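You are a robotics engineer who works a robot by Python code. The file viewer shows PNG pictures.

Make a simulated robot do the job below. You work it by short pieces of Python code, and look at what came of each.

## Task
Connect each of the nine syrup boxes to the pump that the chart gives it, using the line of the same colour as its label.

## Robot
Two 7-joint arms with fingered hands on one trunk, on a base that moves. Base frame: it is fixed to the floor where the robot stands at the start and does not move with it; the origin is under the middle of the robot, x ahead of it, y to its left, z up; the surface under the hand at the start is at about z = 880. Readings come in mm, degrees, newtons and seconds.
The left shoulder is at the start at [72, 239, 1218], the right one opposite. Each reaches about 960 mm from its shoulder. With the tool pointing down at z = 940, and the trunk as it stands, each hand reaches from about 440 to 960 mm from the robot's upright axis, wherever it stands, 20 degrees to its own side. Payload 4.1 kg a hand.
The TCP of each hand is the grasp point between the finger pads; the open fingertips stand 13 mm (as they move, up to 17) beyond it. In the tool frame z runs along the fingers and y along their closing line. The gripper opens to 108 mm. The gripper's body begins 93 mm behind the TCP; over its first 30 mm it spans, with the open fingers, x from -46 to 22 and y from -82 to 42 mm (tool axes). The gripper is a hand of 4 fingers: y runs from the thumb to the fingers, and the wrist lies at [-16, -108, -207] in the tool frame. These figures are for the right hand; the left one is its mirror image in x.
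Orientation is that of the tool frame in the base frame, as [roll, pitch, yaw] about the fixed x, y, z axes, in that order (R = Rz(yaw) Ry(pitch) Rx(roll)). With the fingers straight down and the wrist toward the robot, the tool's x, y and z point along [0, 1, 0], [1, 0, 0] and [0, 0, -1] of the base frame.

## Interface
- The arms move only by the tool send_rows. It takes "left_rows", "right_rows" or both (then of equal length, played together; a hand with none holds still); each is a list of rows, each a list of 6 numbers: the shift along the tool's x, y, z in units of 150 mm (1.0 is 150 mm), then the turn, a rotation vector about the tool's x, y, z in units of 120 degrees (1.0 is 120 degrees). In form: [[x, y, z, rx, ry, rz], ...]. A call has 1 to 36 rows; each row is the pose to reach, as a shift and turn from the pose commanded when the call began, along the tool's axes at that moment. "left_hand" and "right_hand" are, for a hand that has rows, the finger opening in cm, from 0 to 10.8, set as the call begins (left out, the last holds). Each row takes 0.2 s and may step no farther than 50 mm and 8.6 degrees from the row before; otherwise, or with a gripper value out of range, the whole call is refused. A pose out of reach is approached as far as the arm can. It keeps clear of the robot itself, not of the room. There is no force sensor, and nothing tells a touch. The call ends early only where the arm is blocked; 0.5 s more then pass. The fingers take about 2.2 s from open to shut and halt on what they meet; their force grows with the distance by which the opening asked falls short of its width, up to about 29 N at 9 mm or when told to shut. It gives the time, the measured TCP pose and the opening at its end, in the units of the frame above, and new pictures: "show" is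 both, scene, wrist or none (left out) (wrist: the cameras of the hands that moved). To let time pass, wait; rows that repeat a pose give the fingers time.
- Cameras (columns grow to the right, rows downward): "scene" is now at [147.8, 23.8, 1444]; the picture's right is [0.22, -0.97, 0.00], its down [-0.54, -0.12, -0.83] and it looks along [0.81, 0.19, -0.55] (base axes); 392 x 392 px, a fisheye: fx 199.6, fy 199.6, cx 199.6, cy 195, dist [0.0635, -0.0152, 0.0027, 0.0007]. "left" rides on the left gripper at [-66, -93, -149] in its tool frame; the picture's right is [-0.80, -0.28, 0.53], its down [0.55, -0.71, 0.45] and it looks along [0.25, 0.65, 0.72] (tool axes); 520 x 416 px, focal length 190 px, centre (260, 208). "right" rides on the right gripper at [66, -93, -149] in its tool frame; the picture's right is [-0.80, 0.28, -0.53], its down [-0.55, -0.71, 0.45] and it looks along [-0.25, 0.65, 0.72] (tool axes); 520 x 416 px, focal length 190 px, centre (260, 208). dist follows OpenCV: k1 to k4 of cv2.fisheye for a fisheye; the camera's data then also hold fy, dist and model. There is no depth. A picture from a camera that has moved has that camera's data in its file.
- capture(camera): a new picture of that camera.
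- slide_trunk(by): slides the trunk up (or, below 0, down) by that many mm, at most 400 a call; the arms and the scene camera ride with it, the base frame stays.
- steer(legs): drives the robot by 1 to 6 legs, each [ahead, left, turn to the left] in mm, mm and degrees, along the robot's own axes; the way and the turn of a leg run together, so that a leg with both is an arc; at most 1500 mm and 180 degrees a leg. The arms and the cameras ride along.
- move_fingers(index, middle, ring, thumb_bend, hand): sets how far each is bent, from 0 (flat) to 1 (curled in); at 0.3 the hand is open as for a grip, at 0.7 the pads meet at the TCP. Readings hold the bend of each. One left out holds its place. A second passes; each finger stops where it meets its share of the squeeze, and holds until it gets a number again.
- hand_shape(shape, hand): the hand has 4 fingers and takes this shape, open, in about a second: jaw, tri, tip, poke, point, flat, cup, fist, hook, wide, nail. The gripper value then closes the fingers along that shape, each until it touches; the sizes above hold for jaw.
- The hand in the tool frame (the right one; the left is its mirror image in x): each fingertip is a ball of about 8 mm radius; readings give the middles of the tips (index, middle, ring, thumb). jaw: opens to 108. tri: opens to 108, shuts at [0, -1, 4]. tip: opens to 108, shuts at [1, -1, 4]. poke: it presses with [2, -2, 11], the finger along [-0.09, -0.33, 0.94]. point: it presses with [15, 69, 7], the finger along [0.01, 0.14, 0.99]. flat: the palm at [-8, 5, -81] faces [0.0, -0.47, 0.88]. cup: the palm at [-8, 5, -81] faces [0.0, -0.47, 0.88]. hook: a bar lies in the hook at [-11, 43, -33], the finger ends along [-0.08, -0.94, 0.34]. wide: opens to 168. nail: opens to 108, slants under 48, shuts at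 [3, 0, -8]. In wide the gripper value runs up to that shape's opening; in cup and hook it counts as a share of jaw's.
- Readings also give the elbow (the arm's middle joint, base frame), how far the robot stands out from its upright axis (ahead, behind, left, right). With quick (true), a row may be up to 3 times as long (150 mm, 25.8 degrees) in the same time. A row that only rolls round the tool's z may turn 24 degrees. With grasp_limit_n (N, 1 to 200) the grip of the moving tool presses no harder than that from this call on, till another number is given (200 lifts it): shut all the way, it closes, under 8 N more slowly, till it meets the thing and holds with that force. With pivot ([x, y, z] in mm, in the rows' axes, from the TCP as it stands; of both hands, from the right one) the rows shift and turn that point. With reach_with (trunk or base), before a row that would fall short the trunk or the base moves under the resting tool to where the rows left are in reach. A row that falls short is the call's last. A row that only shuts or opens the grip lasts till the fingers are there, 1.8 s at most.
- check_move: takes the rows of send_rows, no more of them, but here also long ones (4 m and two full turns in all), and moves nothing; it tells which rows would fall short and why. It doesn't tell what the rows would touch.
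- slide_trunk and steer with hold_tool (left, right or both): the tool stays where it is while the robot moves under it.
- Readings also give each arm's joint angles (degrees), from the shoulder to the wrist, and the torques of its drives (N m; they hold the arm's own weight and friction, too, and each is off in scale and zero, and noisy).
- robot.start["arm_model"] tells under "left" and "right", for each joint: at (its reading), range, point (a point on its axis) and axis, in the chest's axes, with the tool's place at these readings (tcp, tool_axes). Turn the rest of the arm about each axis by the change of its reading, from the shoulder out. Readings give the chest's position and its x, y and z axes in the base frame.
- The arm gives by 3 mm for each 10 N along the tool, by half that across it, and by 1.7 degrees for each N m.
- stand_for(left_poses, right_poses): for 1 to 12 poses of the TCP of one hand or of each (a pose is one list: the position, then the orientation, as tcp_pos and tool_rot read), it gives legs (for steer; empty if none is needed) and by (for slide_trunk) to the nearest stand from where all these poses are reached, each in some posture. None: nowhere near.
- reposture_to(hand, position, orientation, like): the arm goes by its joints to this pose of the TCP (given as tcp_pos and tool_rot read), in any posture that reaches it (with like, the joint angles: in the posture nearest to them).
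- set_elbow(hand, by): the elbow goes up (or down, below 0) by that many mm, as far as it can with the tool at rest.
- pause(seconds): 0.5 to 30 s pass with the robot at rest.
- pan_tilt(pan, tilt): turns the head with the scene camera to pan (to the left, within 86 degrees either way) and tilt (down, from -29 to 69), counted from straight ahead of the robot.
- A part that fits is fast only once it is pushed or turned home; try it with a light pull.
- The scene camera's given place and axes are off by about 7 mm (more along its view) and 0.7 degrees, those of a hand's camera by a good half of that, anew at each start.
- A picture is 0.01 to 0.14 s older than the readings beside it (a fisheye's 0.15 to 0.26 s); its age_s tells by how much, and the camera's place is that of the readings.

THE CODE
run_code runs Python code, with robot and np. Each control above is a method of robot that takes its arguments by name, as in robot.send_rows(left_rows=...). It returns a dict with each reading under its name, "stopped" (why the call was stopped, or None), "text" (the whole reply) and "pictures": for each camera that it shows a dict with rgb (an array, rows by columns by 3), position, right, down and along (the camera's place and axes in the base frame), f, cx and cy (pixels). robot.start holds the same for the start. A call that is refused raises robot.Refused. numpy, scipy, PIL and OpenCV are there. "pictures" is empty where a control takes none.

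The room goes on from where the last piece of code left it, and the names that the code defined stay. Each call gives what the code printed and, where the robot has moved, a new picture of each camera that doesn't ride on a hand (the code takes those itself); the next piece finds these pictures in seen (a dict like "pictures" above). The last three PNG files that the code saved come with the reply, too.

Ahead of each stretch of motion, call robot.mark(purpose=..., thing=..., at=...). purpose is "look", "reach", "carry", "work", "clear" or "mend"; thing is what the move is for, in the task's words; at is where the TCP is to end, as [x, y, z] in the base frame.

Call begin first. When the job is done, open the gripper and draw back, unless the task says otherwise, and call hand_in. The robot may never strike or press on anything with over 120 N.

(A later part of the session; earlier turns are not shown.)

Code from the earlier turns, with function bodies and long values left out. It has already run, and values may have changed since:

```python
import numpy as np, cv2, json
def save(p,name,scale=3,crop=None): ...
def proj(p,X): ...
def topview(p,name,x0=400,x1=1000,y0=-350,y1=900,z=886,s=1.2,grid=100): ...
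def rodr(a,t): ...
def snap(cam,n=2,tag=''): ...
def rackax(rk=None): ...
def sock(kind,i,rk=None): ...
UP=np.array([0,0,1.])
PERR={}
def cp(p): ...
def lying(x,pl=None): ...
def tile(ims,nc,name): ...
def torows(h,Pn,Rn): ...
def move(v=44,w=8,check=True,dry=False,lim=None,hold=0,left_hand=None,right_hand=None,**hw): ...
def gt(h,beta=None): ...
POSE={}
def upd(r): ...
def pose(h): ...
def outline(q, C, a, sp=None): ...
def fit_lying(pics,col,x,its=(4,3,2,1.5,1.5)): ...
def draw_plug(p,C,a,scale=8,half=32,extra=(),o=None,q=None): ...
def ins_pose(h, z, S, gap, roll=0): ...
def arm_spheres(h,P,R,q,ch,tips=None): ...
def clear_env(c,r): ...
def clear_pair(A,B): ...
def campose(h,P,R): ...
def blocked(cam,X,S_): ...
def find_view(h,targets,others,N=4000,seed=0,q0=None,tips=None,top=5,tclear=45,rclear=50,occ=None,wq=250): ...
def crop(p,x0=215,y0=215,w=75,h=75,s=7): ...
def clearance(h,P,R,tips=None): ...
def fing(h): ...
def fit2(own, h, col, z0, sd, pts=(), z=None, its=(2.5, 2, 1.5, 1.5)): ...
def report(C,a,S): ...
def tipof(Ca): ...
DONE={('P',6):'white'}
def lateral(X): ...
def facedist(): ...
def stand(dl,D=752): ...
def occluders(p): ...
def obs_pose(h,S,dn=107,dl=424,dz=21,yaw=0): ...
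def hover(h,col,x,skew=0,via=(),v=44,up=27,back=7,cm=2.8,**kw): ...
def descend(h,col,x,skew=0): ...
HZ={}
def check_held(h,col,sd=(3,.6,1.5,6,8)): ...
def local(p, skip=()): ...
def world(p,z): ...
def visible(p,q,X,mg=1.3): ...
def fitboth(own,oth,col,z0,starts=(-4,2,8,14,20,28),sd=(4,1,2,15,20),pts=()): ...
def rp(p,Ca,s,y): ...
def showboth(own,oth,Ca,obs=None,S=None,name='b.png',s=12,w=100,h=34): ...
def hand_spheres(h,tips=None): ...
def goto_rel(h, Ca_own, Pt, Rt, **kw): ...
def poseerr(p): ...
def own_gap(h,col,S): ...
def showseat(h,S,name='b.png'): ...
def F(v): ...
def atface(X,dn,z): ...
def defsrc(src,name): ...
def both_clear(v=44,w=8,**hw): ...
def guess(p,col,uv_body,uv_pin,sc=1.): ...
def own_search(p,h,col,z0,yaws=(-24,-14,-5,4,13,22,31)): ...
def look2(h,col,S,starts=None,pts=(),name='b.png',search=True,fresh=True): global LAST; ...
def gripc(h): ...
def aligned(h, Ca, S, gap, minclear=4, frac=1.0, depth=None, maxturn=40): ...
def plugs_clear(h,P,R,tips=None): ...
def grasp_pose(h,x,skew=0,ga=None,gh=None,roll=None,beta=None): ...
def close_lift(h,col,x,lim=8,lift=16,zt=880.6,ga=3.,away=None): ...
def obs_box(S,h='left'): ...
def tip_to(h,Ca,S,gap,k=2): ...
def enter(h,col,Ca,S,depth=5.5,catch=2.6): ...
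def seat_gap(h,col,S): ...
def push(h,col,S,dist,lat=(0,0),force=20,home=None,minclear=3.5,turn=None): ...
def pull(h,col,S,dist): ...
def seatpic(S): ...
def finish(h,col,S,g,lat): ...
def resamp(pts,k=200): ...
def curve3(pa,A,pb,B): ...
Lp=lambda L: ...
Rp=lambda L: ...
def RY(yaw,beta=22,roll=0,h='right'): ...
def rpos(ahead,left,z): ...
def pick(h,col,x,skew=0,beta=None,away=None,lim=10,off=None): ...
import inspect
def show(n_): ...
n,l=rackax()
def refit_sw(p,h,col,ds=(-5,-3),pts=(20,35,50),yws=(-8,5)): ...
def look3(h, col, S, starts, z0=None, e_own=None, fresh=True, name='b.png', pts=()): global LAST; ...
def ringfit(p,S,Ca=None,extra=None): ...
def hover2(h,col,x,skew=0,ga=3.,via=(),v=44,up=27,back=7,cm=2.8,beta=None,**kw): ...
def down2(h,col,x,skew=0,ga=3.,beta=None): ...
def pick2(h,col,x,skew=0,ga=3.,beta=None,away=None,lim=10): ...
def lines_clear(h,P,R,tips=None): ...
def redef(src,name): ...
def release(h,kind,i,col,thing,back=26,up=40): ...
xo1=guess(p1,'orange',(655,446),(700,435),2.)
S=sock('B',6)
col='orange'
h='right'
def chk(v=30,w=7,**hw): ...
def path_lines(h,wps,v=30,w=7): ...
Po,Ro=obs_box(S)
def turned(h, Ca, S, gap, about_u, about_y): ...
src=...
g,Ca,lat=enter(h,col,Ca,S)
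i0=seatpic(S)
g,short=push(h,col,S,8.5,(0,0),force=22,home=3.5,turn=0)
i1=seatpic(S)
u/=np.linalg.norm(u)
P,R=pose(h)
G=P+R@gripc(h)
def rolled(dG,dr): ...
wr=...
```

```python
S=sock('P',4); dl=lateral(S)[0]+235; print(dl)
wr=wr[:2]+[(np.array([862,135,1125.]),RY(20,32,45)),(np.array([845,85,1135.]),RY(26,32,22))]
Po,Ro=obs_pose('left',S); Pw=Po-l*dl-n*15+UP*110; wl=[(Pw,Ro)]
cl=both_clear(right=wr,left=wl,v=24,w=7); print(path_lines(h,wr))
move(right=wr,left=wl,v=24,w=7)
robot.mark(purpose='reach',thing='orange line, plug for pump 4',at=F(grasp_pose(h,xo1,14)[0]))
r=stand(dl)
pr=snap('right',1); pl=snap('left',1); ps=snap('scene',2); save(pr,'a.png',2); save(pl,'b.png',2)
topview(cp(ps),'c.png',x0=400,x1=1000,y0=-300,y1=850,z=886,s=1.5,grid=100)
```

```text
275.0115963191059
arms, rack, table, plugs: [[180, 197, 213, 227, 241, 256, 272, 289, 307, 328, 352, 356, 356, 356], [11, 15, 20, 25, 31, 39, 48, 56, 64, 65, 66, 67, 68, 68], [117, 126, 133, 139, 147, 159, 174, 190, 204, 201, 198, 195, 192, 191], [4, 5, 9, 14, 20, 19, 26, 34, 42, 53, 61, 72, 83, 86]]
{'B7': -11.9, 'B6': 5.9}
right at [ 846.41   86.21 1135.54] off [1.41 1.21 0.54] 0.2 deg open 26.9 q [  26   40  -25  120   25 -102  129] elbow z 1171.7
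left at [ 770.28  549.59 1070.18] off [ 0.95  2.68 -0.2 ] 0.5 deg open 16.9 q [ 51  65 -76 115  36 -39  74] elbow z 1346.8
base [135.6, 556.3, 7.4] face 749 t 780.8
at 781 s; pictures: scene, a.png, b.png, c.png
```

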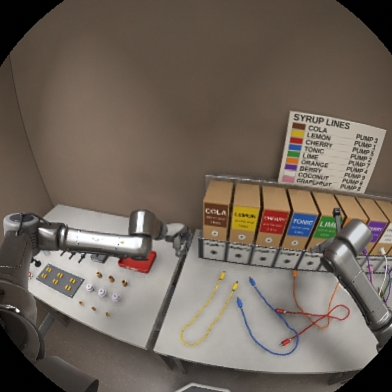

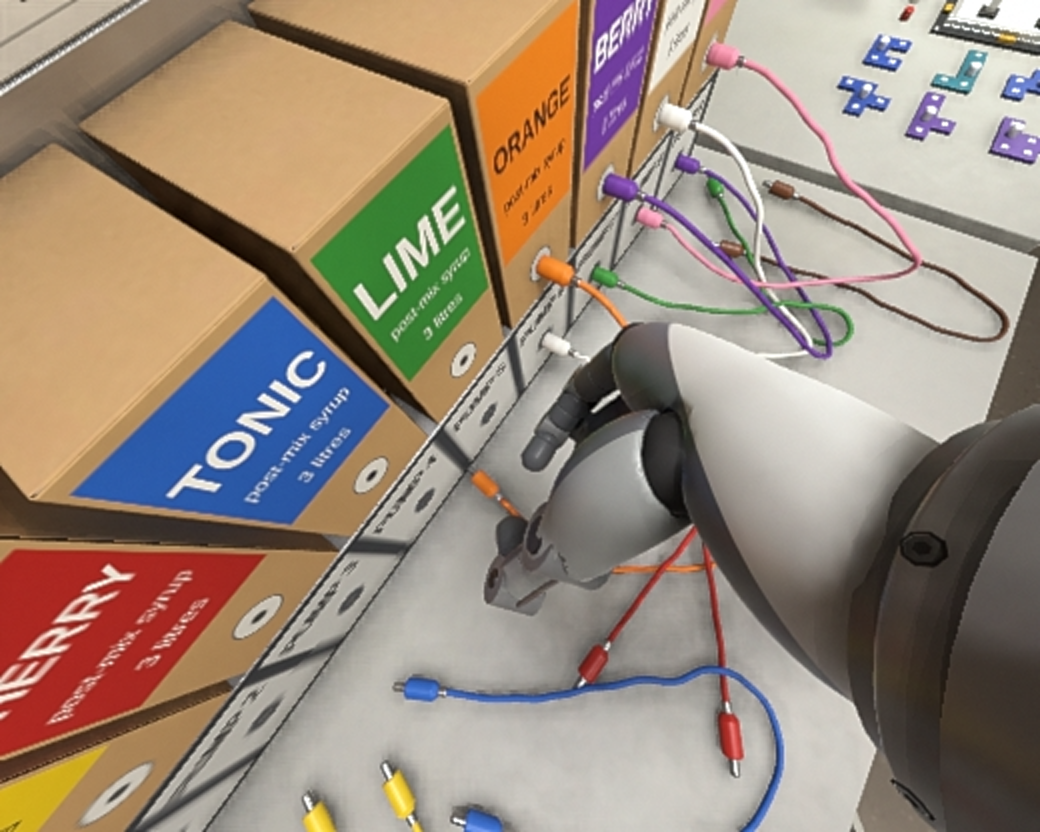

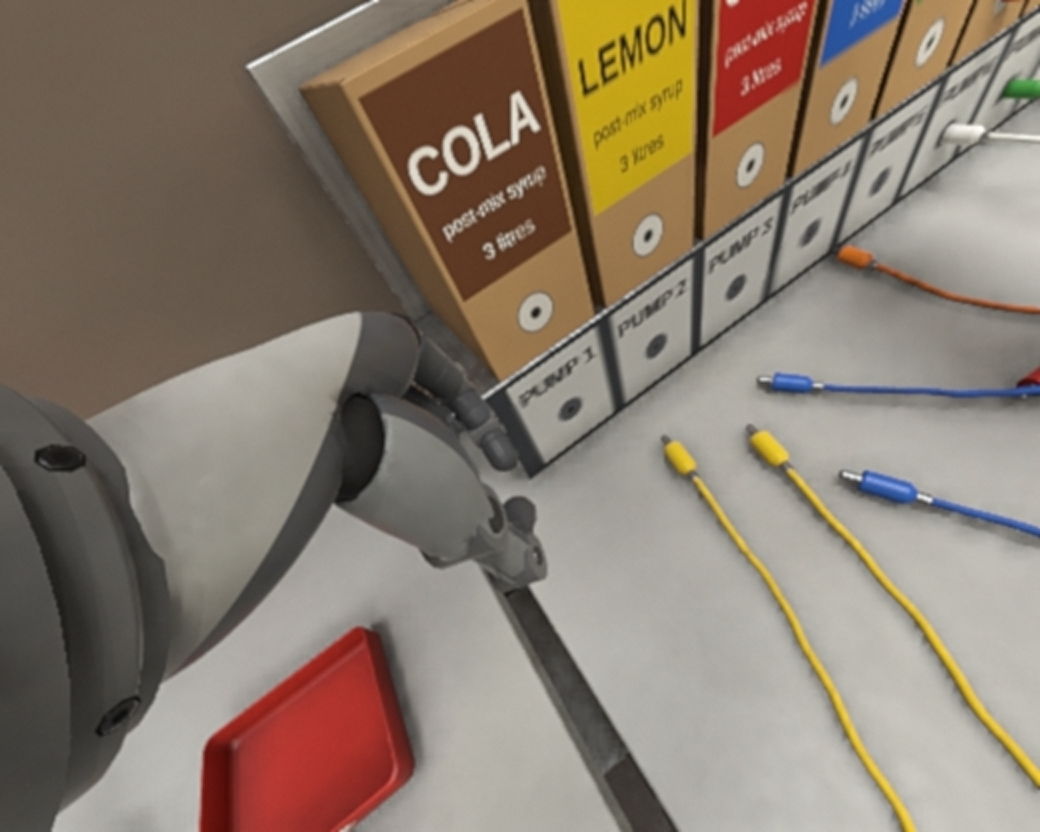

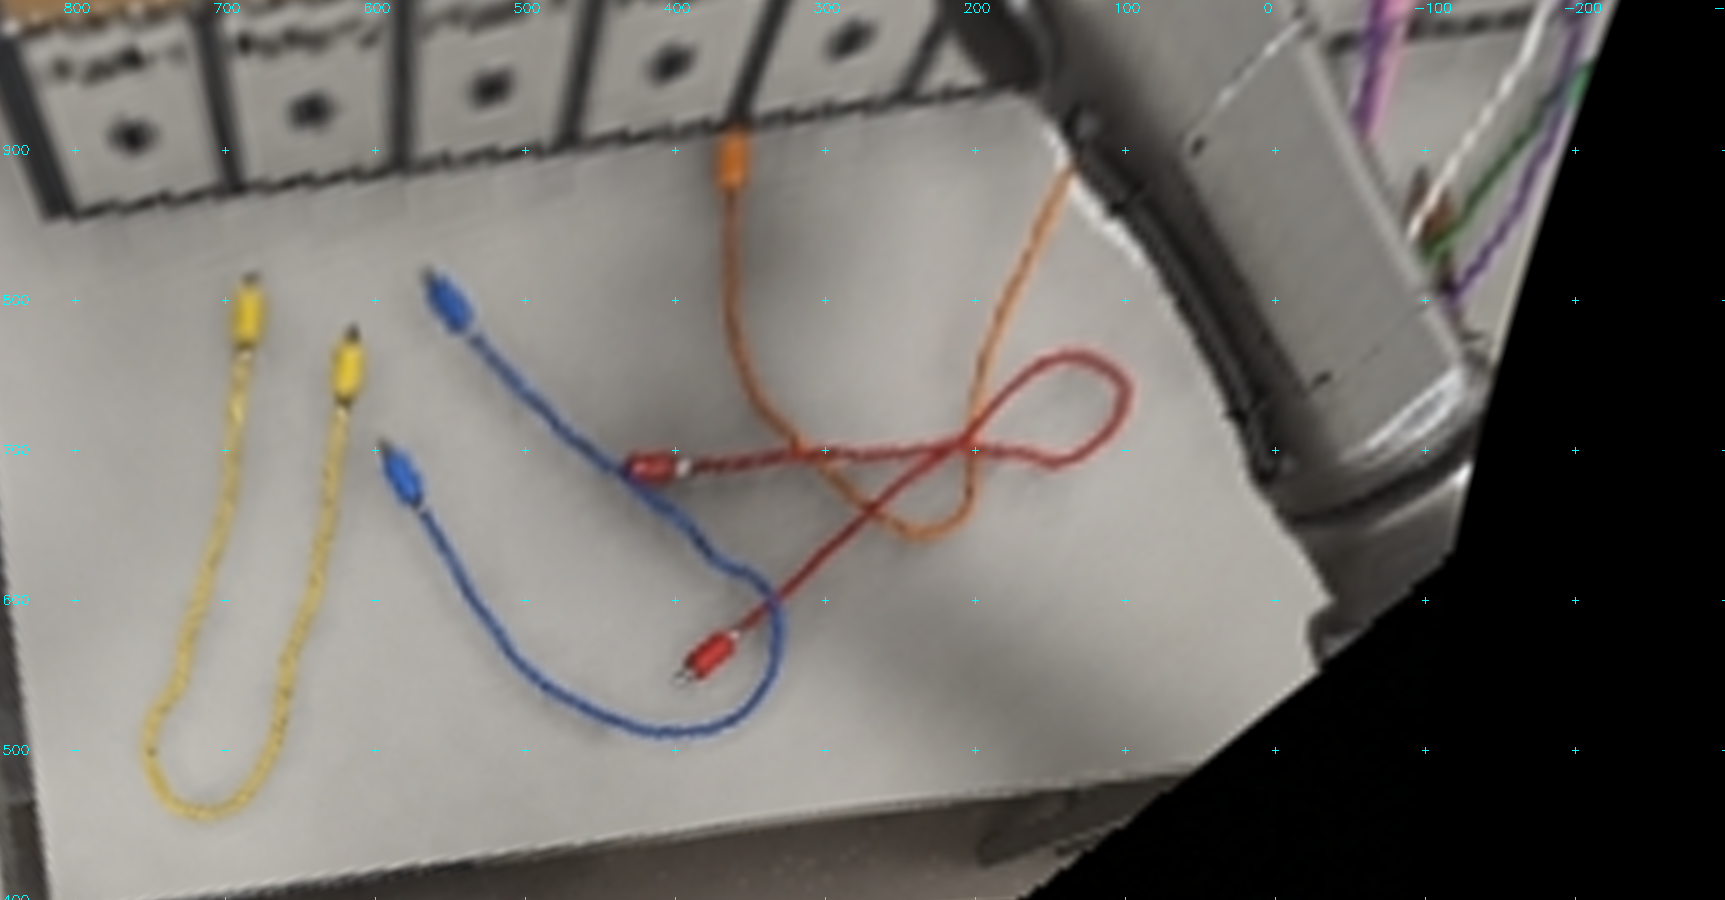

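```python
print(local(pr),local(pl))
x=guess(pr,'orange',(485,484),(472,468),2.)
x,e,obs=fit_lying([pr,pl],'orange',x); print(x,e,(S-lying(x)[0])@n)
tile([draw_plug(pr,*lying(x),20,18,o=obs[0]),draw_plug(pl,*lying(x),20,18,o=obs[1])],2,'a.png')
for sk in (0,8,15):
    Pg,Rg=grasp_pose(h,x,sk); print(sk,clearance(h,Pg,Rg),lines_clear(h,Pg,Rg))
    via=[(np.array([825,360,1010.]),RY(20,32,6))]; wr=via+[(Pg+[0,0,27]-lying(x)[1]*7,Rg),(Pg,Rg)]; print(chk(30,7,right=wr))
```

```text
(['P2', 'P3', 'P4', 'P5', 'B3', 'B4', 'B5'], [0.38, -0.03, -0.32, -0.04, 0.01, 0.02], 0.06) (['P1', 'P2', 'P3', 'P4', 'P5', 'B1', 'B2', 'B3', 'B4'], [-0.81, 0.08, -0.44, -0.04, 0.01, -0.01], 0.1)
orange [888.44 361.19  -3.22] rms 0.25 lateral [-290.  718.] face 29
[888.87 361.54  -3.79] 0.4017471750664441 28.09804102745035
0 (np.float64(20.1), np.float64(-1.1)) {}
11 rows: every row is in reach
8 (np.float64(26.0), np.float64(-1.1)) {}
11 rows: every row is in reach
15 (np.float64(25.9), np.float64(-1.1)) {}
11 rows: every row is in reach
at 781 s; pictures: scene, a.png
```

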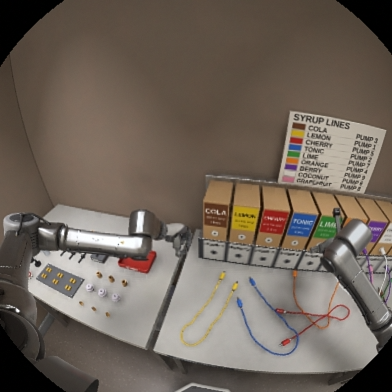

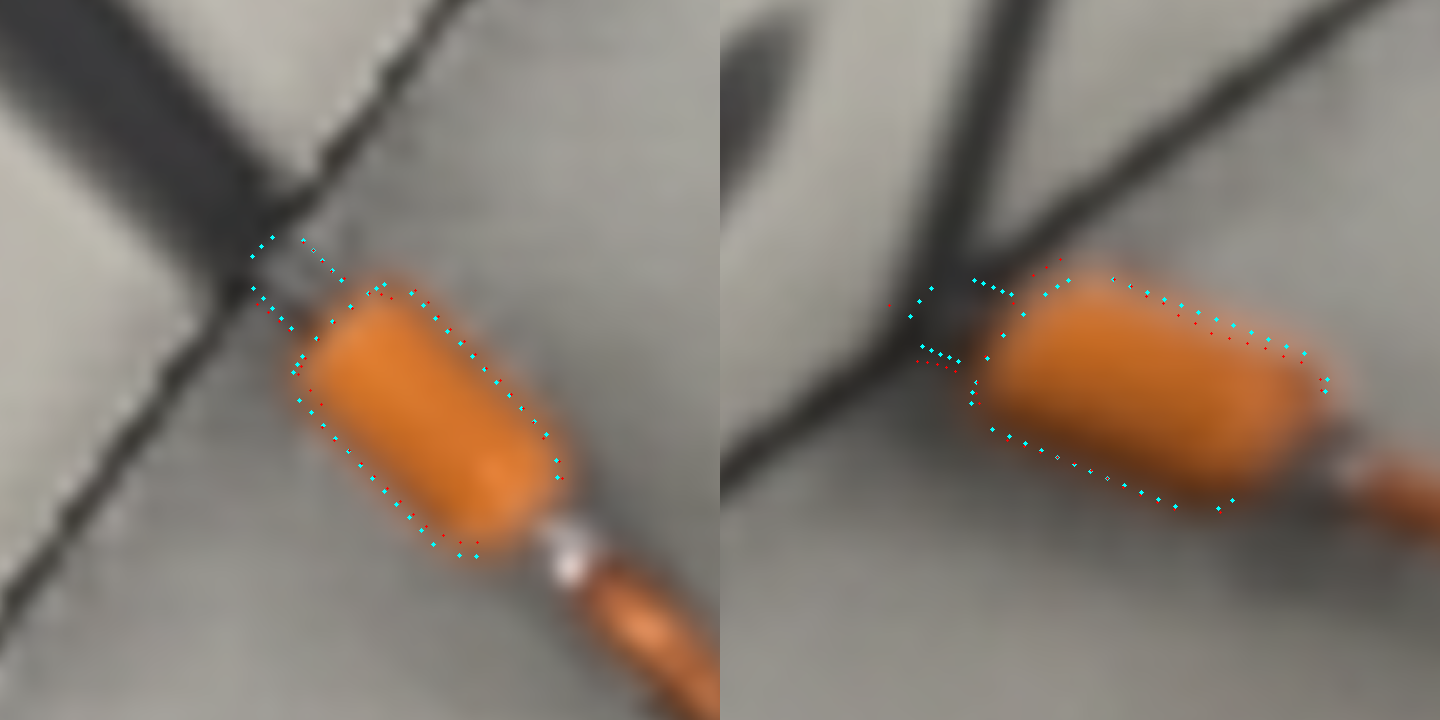

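```python
sk=11; col='orange'; Po,Ro=obs_pose('left',S)
Pg,Rg=grasp_pose(h,x,sk); robot.mark(purpose='reach',thing='orange line, plug for pump 4',at=F(Pg))
via=[(np.array([835,360,1010.]),RY(20,32,6))]
cl=both_clear(right=via+[(Pg+[0,0,27]-lying(x)[1]*7,Rg)],left=[(Po,Ro)],v=30,w=7)
x,im,p=hover2(h,col,x,sk,via=via,v=30,w=7,left=[(Po,Ro)])
tile([im],1,'b.png')
assert np.abs(x-[888.9,361.5,-3.8]).max()<5
x=pick2(h,col,x,sk,ga=3,lim=10,away=-n*12)
```

```text
arms, rack, table, plugs: [[356, 356, 348, 334, 320, 308, 297, 287, 279, 277], [78, 76, 74, 72, 69, 62, 55, 47, 38, 34], [184, 172, 159, 147, 133, 108, 84, 59, 35, 26], [150, 139, 132, 129, 127, 128, 129, 122, 119, 119]]
right at [878.23 362.55 907.77] off [-0.65 -0.17  1.17] 0.4 deg open 27.8 q [ 31  22 -48  70  -9 -85 149] elbow z 1127.1
left at [747.78 820.62 961.67] off [ 0.05 -0.86  1.29] 0.2 deg open 16.9 q [ 43  54 -75 100  27 -32  71] elbow z 1269.0
plug [888.66 359.66  -1.09] rms 0.37 moved [-0.21 -1.88  2.7 ]
right at [884.95 360.73 879.69] off [-0.68  0.51  0.09] 0.6 deg open 28.8 q [ 32  22 -51  64  -9 -79 151] elbow z 1125.7
plug [888.13 362.29  -1.32] rms 0.36 in tool [ 3.44 -1.02  9.49 10.74 -0.31] t 784.5 open 28.8 idx [0.6, 21.5, -8.1] th [-0.4, -21.8, -8.2] mid z -50.7
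[884.24 359.7  880.49] t 786.2 open 16.8 idx [1.5, 13.7, -7.8] th [1.1, -16.8, -8.5] mid z -58.8
lay [ 4.28 -1.93  8.7  10.53 -0.2 ] gripped [ 3.49 -0.33  9.33  7.69 -0.21] 0.30
right at [873.42 357.42 895.25] off [ 1.07 -0.7  -1.23] 0.1 deg open 16.3 q [ 30  23 -49  70  -9 -83 149] elbow z 1122.9
t 788.1 open 16.3 idx [2.7, 13.8, -7.0] th [1.1, -16.8, -8.5] mid z -61.2
lifted [ 3.79 -0.47  9.16  7.    0.63] 0.30
at 788 s; pictures: scene, b.png, a.png
```

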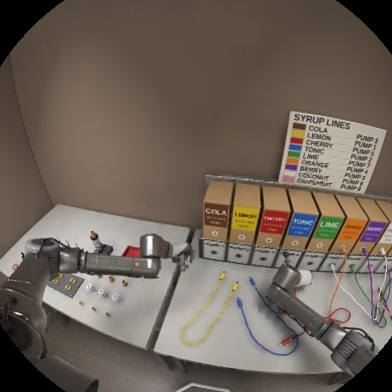

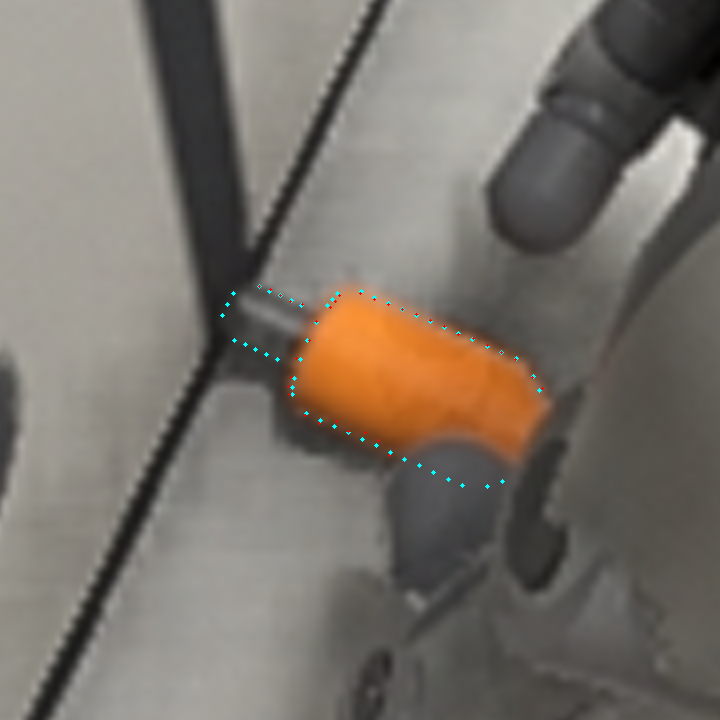

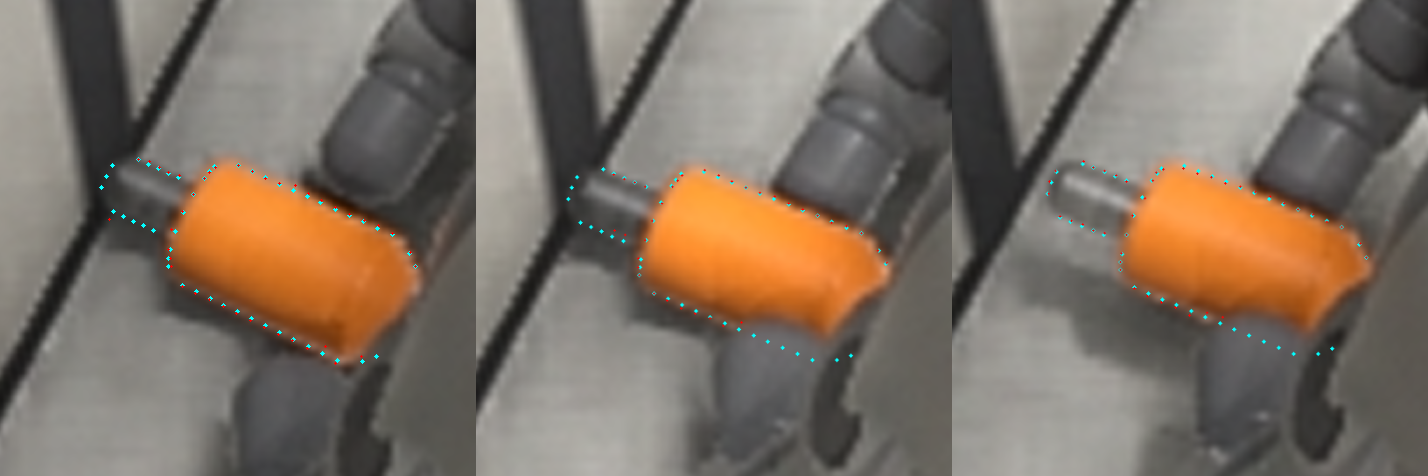

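```python
P,R=pose(h); zi=HZ[h].copy(); zi[3]=2; zi[4]=3
Pi,Ri=ins_pose(h,zi,S,13,4)
wr=[((P+Pi)/2-n*8+UP*8,Ri),(Pi,Ri)]
robot.mark(purpose='carry',thing='orange line to pump 4',at=F(Pi))
move(right=wr,v=16,w=6); print(fing(h))
Ca=look2(h,col,S)
```

```text
right at [865.71 409.26 931.62] off [ 0.2  -0.21  1.21] 0.4 deg open 16.0 q [ 32  21 -48  77  -5 -90 145] elbow z 1127.8
t 789.7 open 16.0 idx [2.6, 13.5, -8.1] th [1.1, -16.8, -8.5] mid z -61.2
own 32.1 [3.85 0.15 8.5  5.36 1.1 ]
rings ([-0.05, 0.02, -0.01], 48) ([0.0, -0.03, -0.16], 48)
  score 68.4 [33.  17.8] [4.16 0.44 8.09 3.83 4.24]
  score 68.4 [33.  17.8] [4.16 0.44 8.09 3.83 4.24]
  score 68.4 [33.  17.8] [4.16 0.44 8.09 3.83 4.24]
pin end: gap 11.9 left -1.9 up -0.4 | yaw -1.5 pitch 1.1
at 790 s; pictures: scene, b.png
```

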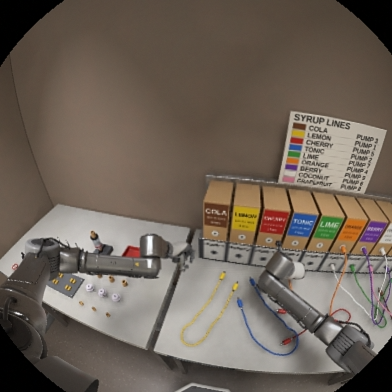

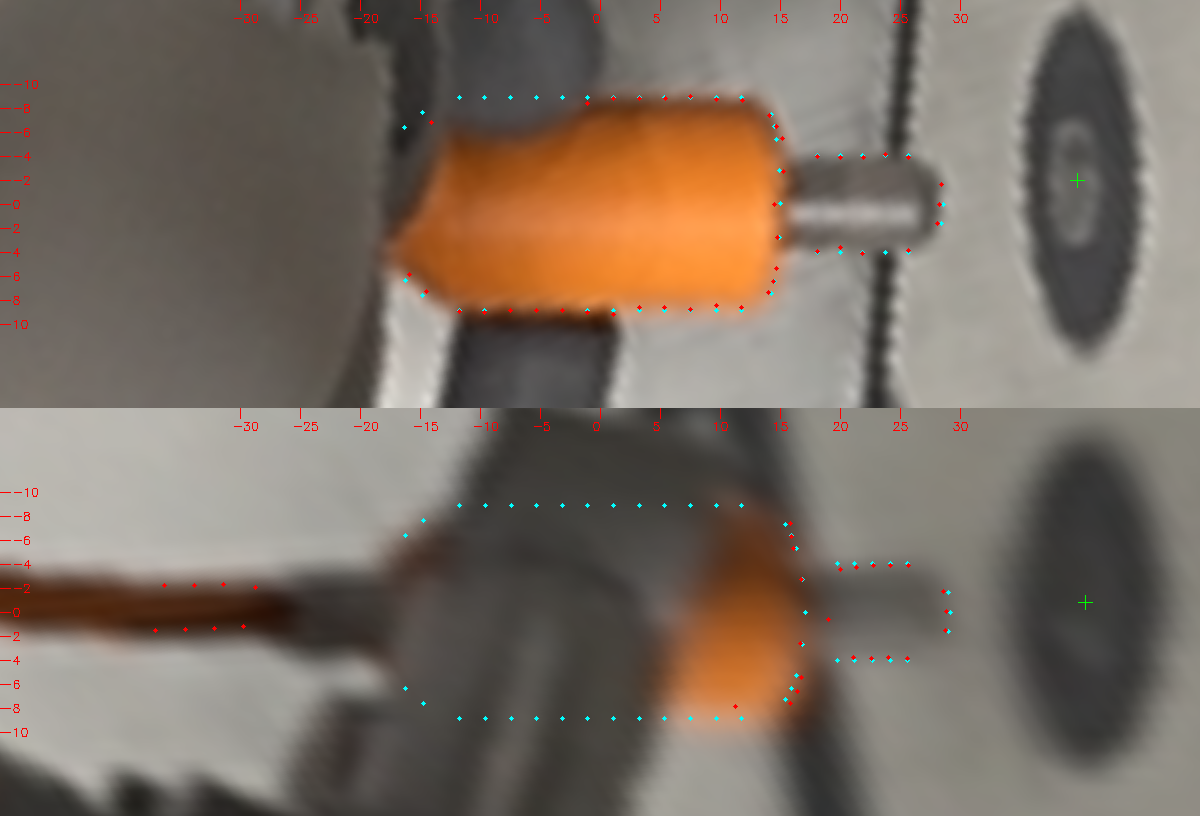

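```python
robot.mark(purpose='work',thing='orange plug into pump 4',at=F(S-n*16))
tip_to(h,Ca,S,3.5); Ca=look2(h,col,S,search=False,starts=HZ[h][4]+np.array([-3,0,4]))
g,Ca,lat=enter(h,col,Ca,S)
if g<12.3:
    g,short=finish(h,col,S,g,lat)
```

```text
rings ([-0.05, 0.29, 0.01], 42) ([0.33, -0.23, -0.13], 41)
  score 60.8 [27.3 17. ] [ 3.63  1.19  7.01 -2.12  6.81]
  score 60.8 [26.5 17.4] [ 3.54  1.15  7.02 -2.03  6.8 ]
  score 60.0 [26.6 16.9] [ 3.31  1.    7.06 -1.36  6.62]
pin end: gap 4.4 left 2.0 up 0.2 | yaw 4.3 pitch 4.1
hand off [-1.92 -0.6  -0.6 ] t 793.0 open 14.1 idx [2.4, 13.6, -7.6] th [1.2, -13.4, -10.6] mid z -63.0
rings ([-0.08, 0.29, 0.03], 42) ([-0.02, 0.13, -0.15], 41)
  score 51.4 [23.7 14. ] [ 1.31  1.29  6.67 -2.7   4.77]
  score 51.4 [23.7 14. ] [ 1.31  1.29  6.67 -2.7   4.77]
  score 50.6 [27.8 11.7] [ 0.43  1.1   6.67 -1.75  4.46]
pin end: gap -1.0 left 1.7 up 1.2 | yaw 4.9 pitch 2.1
body to face 13.3 (free 8.9); grip left -1.0 up 0.1
at 793 s; pictures: scene, b.png
```

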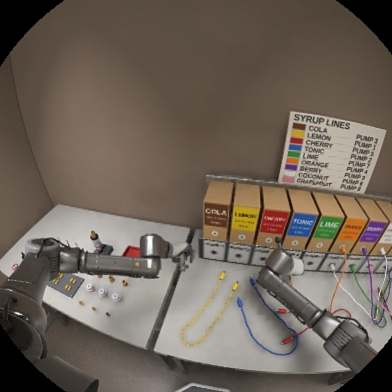

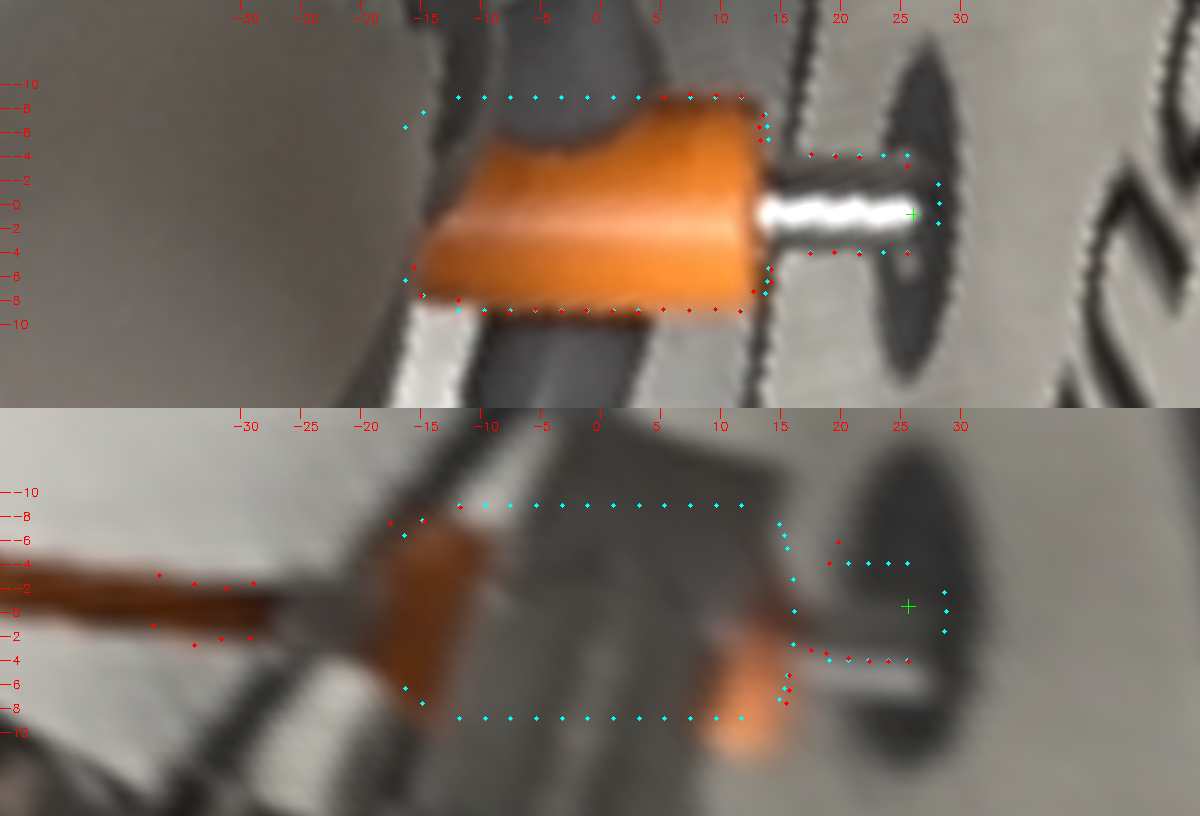

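```python
P,R=pose(h); robot.mark(purpose='mend',thing='orange plug into pump 4',at=F(P-n*8))
upd(robot.send_rows(right_rows=torows(h,[P-n*5,P-n*10],[R]*2)))
HZ[h]=np.array([1.3,1,7,-2,10.])
Ca=look2(h,col,S,search=False,starts=np.arange(0,25,4))
def enh(p,c,half=22,s=18,lo=20,hi=150):
    u=proj(cp(p),c); x0,y0=int(u[0]-half),int(u[1]-half); im=p['rgb'][y0:y0+2*half,x0:x0+2*half].astype(float)
    im=np.clip((im-lo)/(hi-lo),0,1)**.8*255; im=cv2.resize(im.astype(np.uint8),None,fx=s,fy=s,interpolation=cv2.INTER_CUBIC)
    for k in range(0,2*half,4):
        cv2.putText(im,str(x0+k),(int((k+.5)*s)-12,12),0,.4,(255,0,0),1); cv2.putText(im,str(y0+k),(0,int((k+.5)*s)+4),0,.4,(255,0,0),1)
    return im,(x0,y0,s)
def enh_fit(p,S,Ca,**kw):
    im,(x0,y0,s)=enh(p,S-rackax()[0]*22,**kw); pt=lambda u:tuple(int(t) for t in (np.array(u)-[x0,y0]+.5)*s)
    for u in outline(cp(p),*Ca)[0]: cv2.circle(im,pt(u),2,(0,255,255),-1)
    cv2.drawMarker(im,pt(proj(cp(p),S)),(0,255,0),cv2.MARKER_CROSS,15,1); return im
pb=snap('left',4); PERR[pb['id']]=PERR[LAST[1]['id']]
tile([enh_fit(pb,S,Ca,half=16,s=28),enh(pb,S-n*22,half=16,s=28)[0]],2,'a.png')
```

```text
rings ([0.02, 0.06, -0.04], 48) ([0.02, 0.03, -0.17], 42)
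  score 58.2 [27.3 16.1] [ 1.13 -0.37  8.71 -4.9  11.79]
  score 58.2 [27.3 16.1] [ 1.13 -0.37  8.71 -4.9  11.79]
  score 58.2 [27.3 16.1] [ 1.13 -0.37  8.71 -4.9  11.79]
pin end: gap 7.7 left 5.4 up 7.2 | yaw 6.7 pitch 9.3
at 794 s; pictures: scene, b.png, a.png
```

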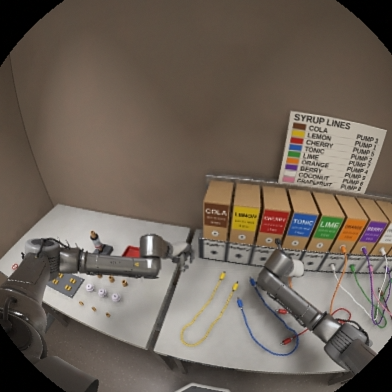

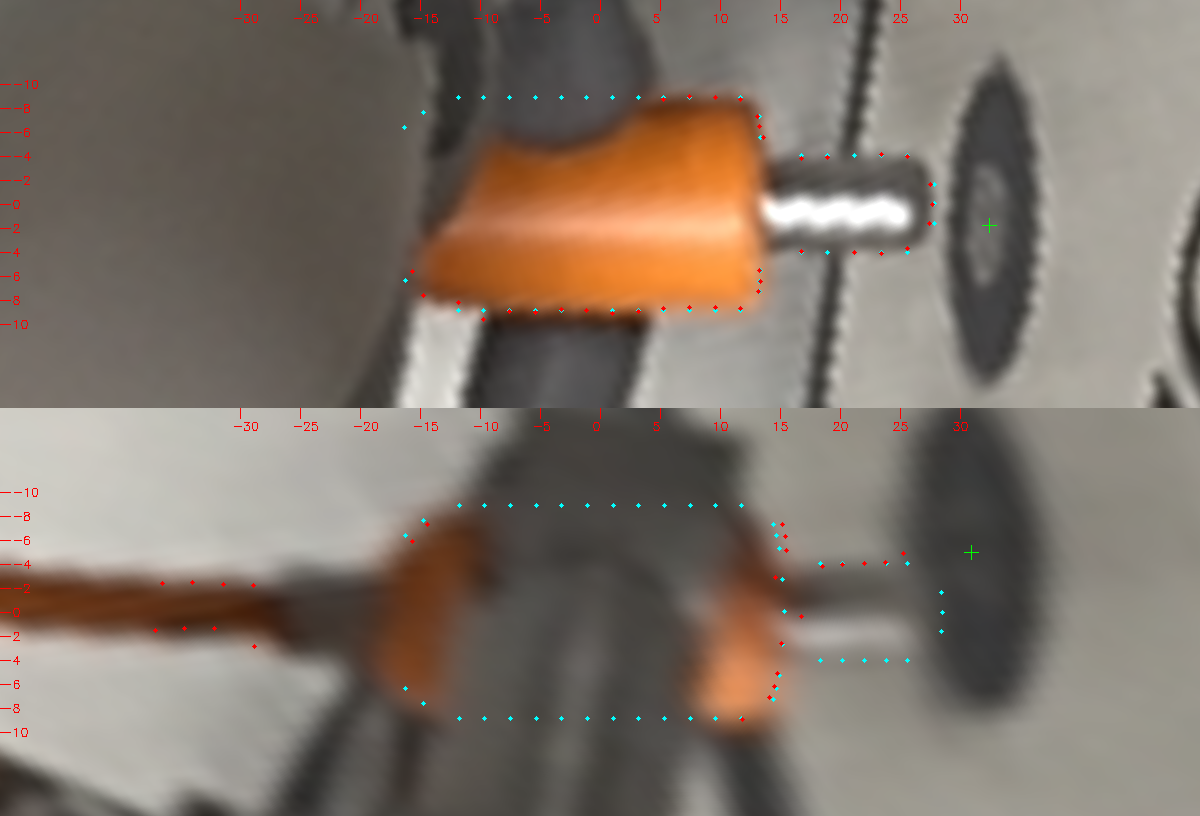

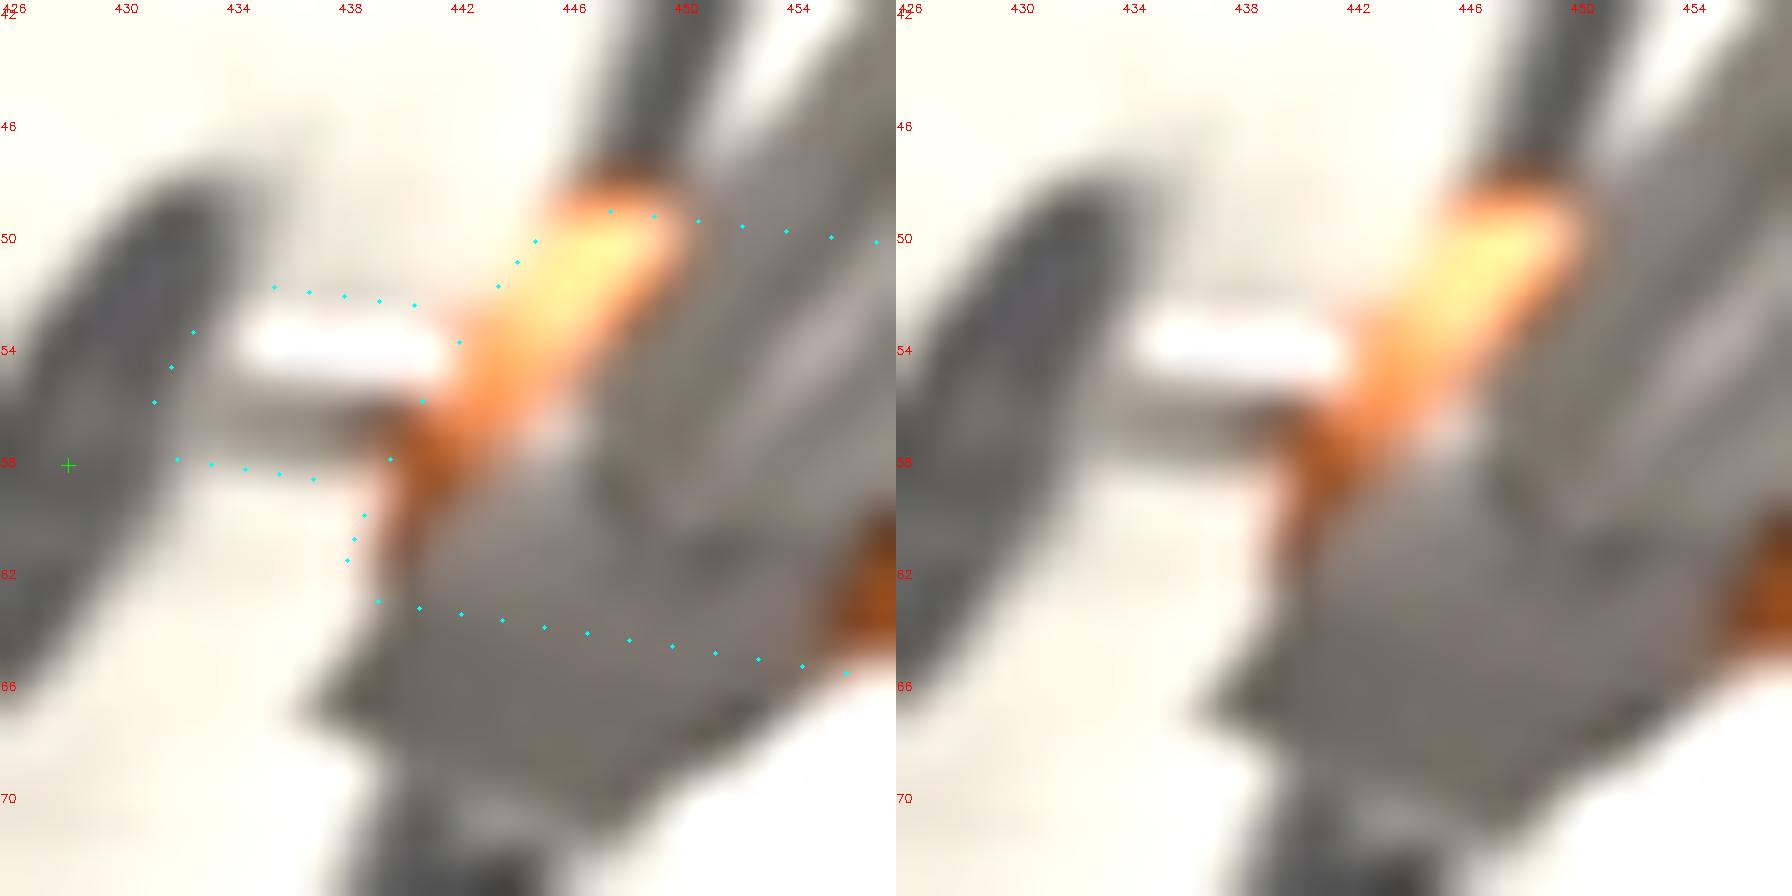

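```python
POSE[h]=poseerr(LAST[0]); Pt,Rt=aligned(h,Ca,S,gap=4,frac=.7,depth=5.5)
move(right=[(Pt,Rt)],v=5,w=3,right_hand=0,lim=13)
Ca=look2(h,col,S,search=False,starts=HZ[h][4]+np.array([-4,0,3,6,9])); print(fing(h))
```

```text
left tipped by 1.0, clearance 5.2
right at [873.96 409.29 929.02] off [-2.49 -1.04 -0.08] 0.7 deg open 13.0 q [ 36  17 -45  69   0 -94 143] elbow z 1141.2
rings ([0.52, 0.26, 0.05], 48) ([-0.05, -0.11, -0.16], 43)
  score 49.1 [26.  11.6] [ 1.08 -0.37  8.6  -5.64 12.87]
  score 49.1 [26.  11.6] [ 1.08 -0.37  8.6  -5.64 12.87]
  score 49.1 [26.  11.6] [ 1.08 -0.37  8.6  -5.64 12.87]
pin end: gap 4.9 left -0.0 up -0.4 | yaw 2.4 pitch 4.2
t 795.3 open 13.0 idx [2.4, 13.6, -7.6] th [1.5, -13.6, -9.3] mid z -63.1
at 796 s; pictures: scene, b.png
```

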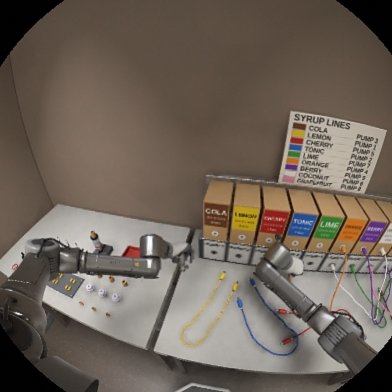

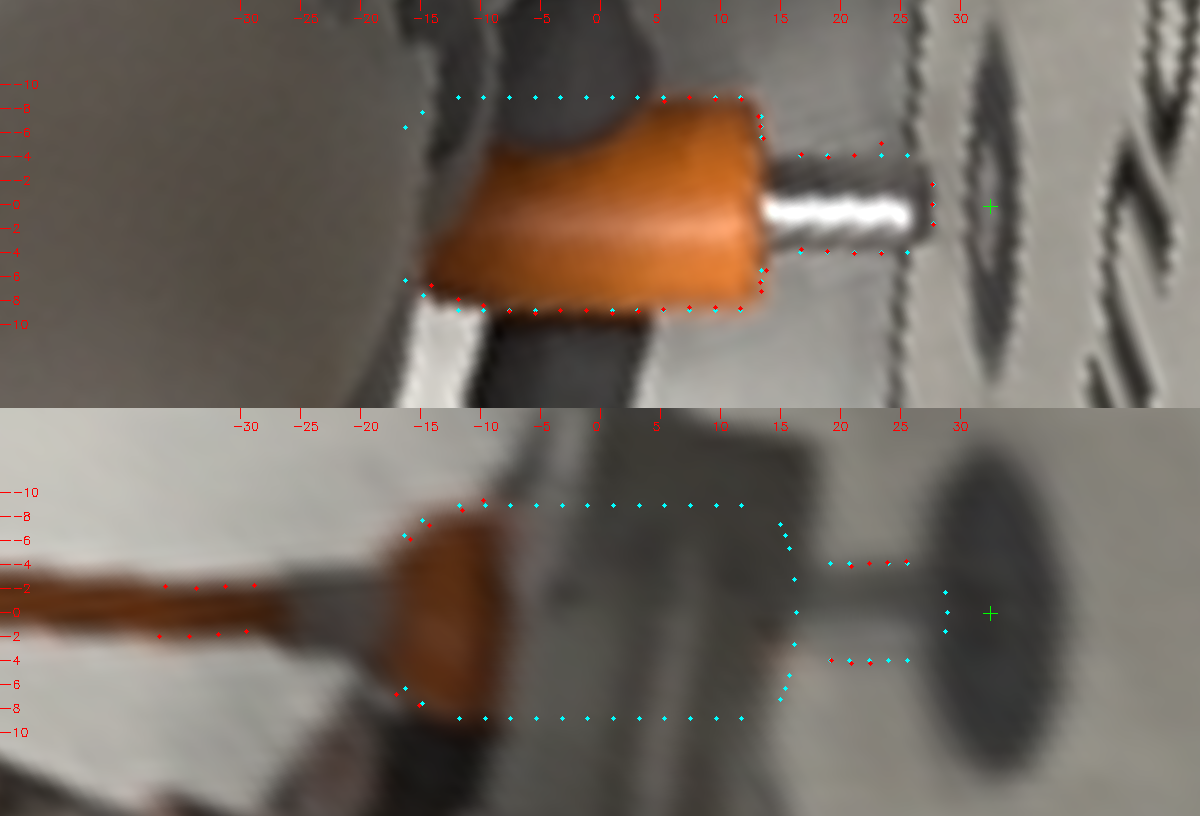

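```python
robot.mark(purpose='work',thing='orange plug into pump 4',at=F(S-n*14))
g,Ca,lat=enter(h,col,Ca,S)
if g<12.3:
    g,short=finish(h,col,S,g,lat)
```

```text
hand off [-0.2 -2.6  0.1] t 798.0 open 12.7 idx [2.6, 13.1, -7.8] th [1.0, -13.7, -9.4] mid z -63.1
rings ([0.15, -0.25, 0.03], 41) ([-0.27, 0.24, -0.21], 31)
  score 41.2 [20.3 10.5] [ 0.44 -0.67  9.13 -4.48  8.62]
  score 41.2 [20.3 10.5] [ 0.44 -0.67  9.12 -4.48  8.61]
  score 41.2 [20.3 10.5] [ 0.44 -0.67  9.13 -4.48  8.61]
pin end: gap -4.4 left -1.2 up 1.1 | yaw 1.5 pitch 0.5
body to face 10.0 (free 8.9); grip left -2.0 up 0.8
rings ([0.23, -0.19, 0.08], 38) None
  score 37.3 [17.9  9.7] [-1.01 -0.53  9.84 -0.89  5.42]
pin end: gap -13.9 left 0.2 up 1.7 | yaw -2.3 pitch 1.1
pushed (back 4.0, turn 0.0): body to face 0.5 arm short 4.6 clear 6.0 t 799.6 open 12.2 idx [2.6, 13.1, -7.8] th [2.2, -13.2, -9.6] mid z -63.1
rings ([0.29, -0.67, 0.15], 37) None
  score 38.3 [21.2  8.7] [ 0.79  0.13  8.7  -1.03  4.86]
pin end: gap -14.2 left -0.4 up 0.1 | yaw -2.0 pitch 0.6
pulled: body to face 0.2 hand moved -0.3
at 800 s; pictures: scene, b.png, s.png, a.png
```

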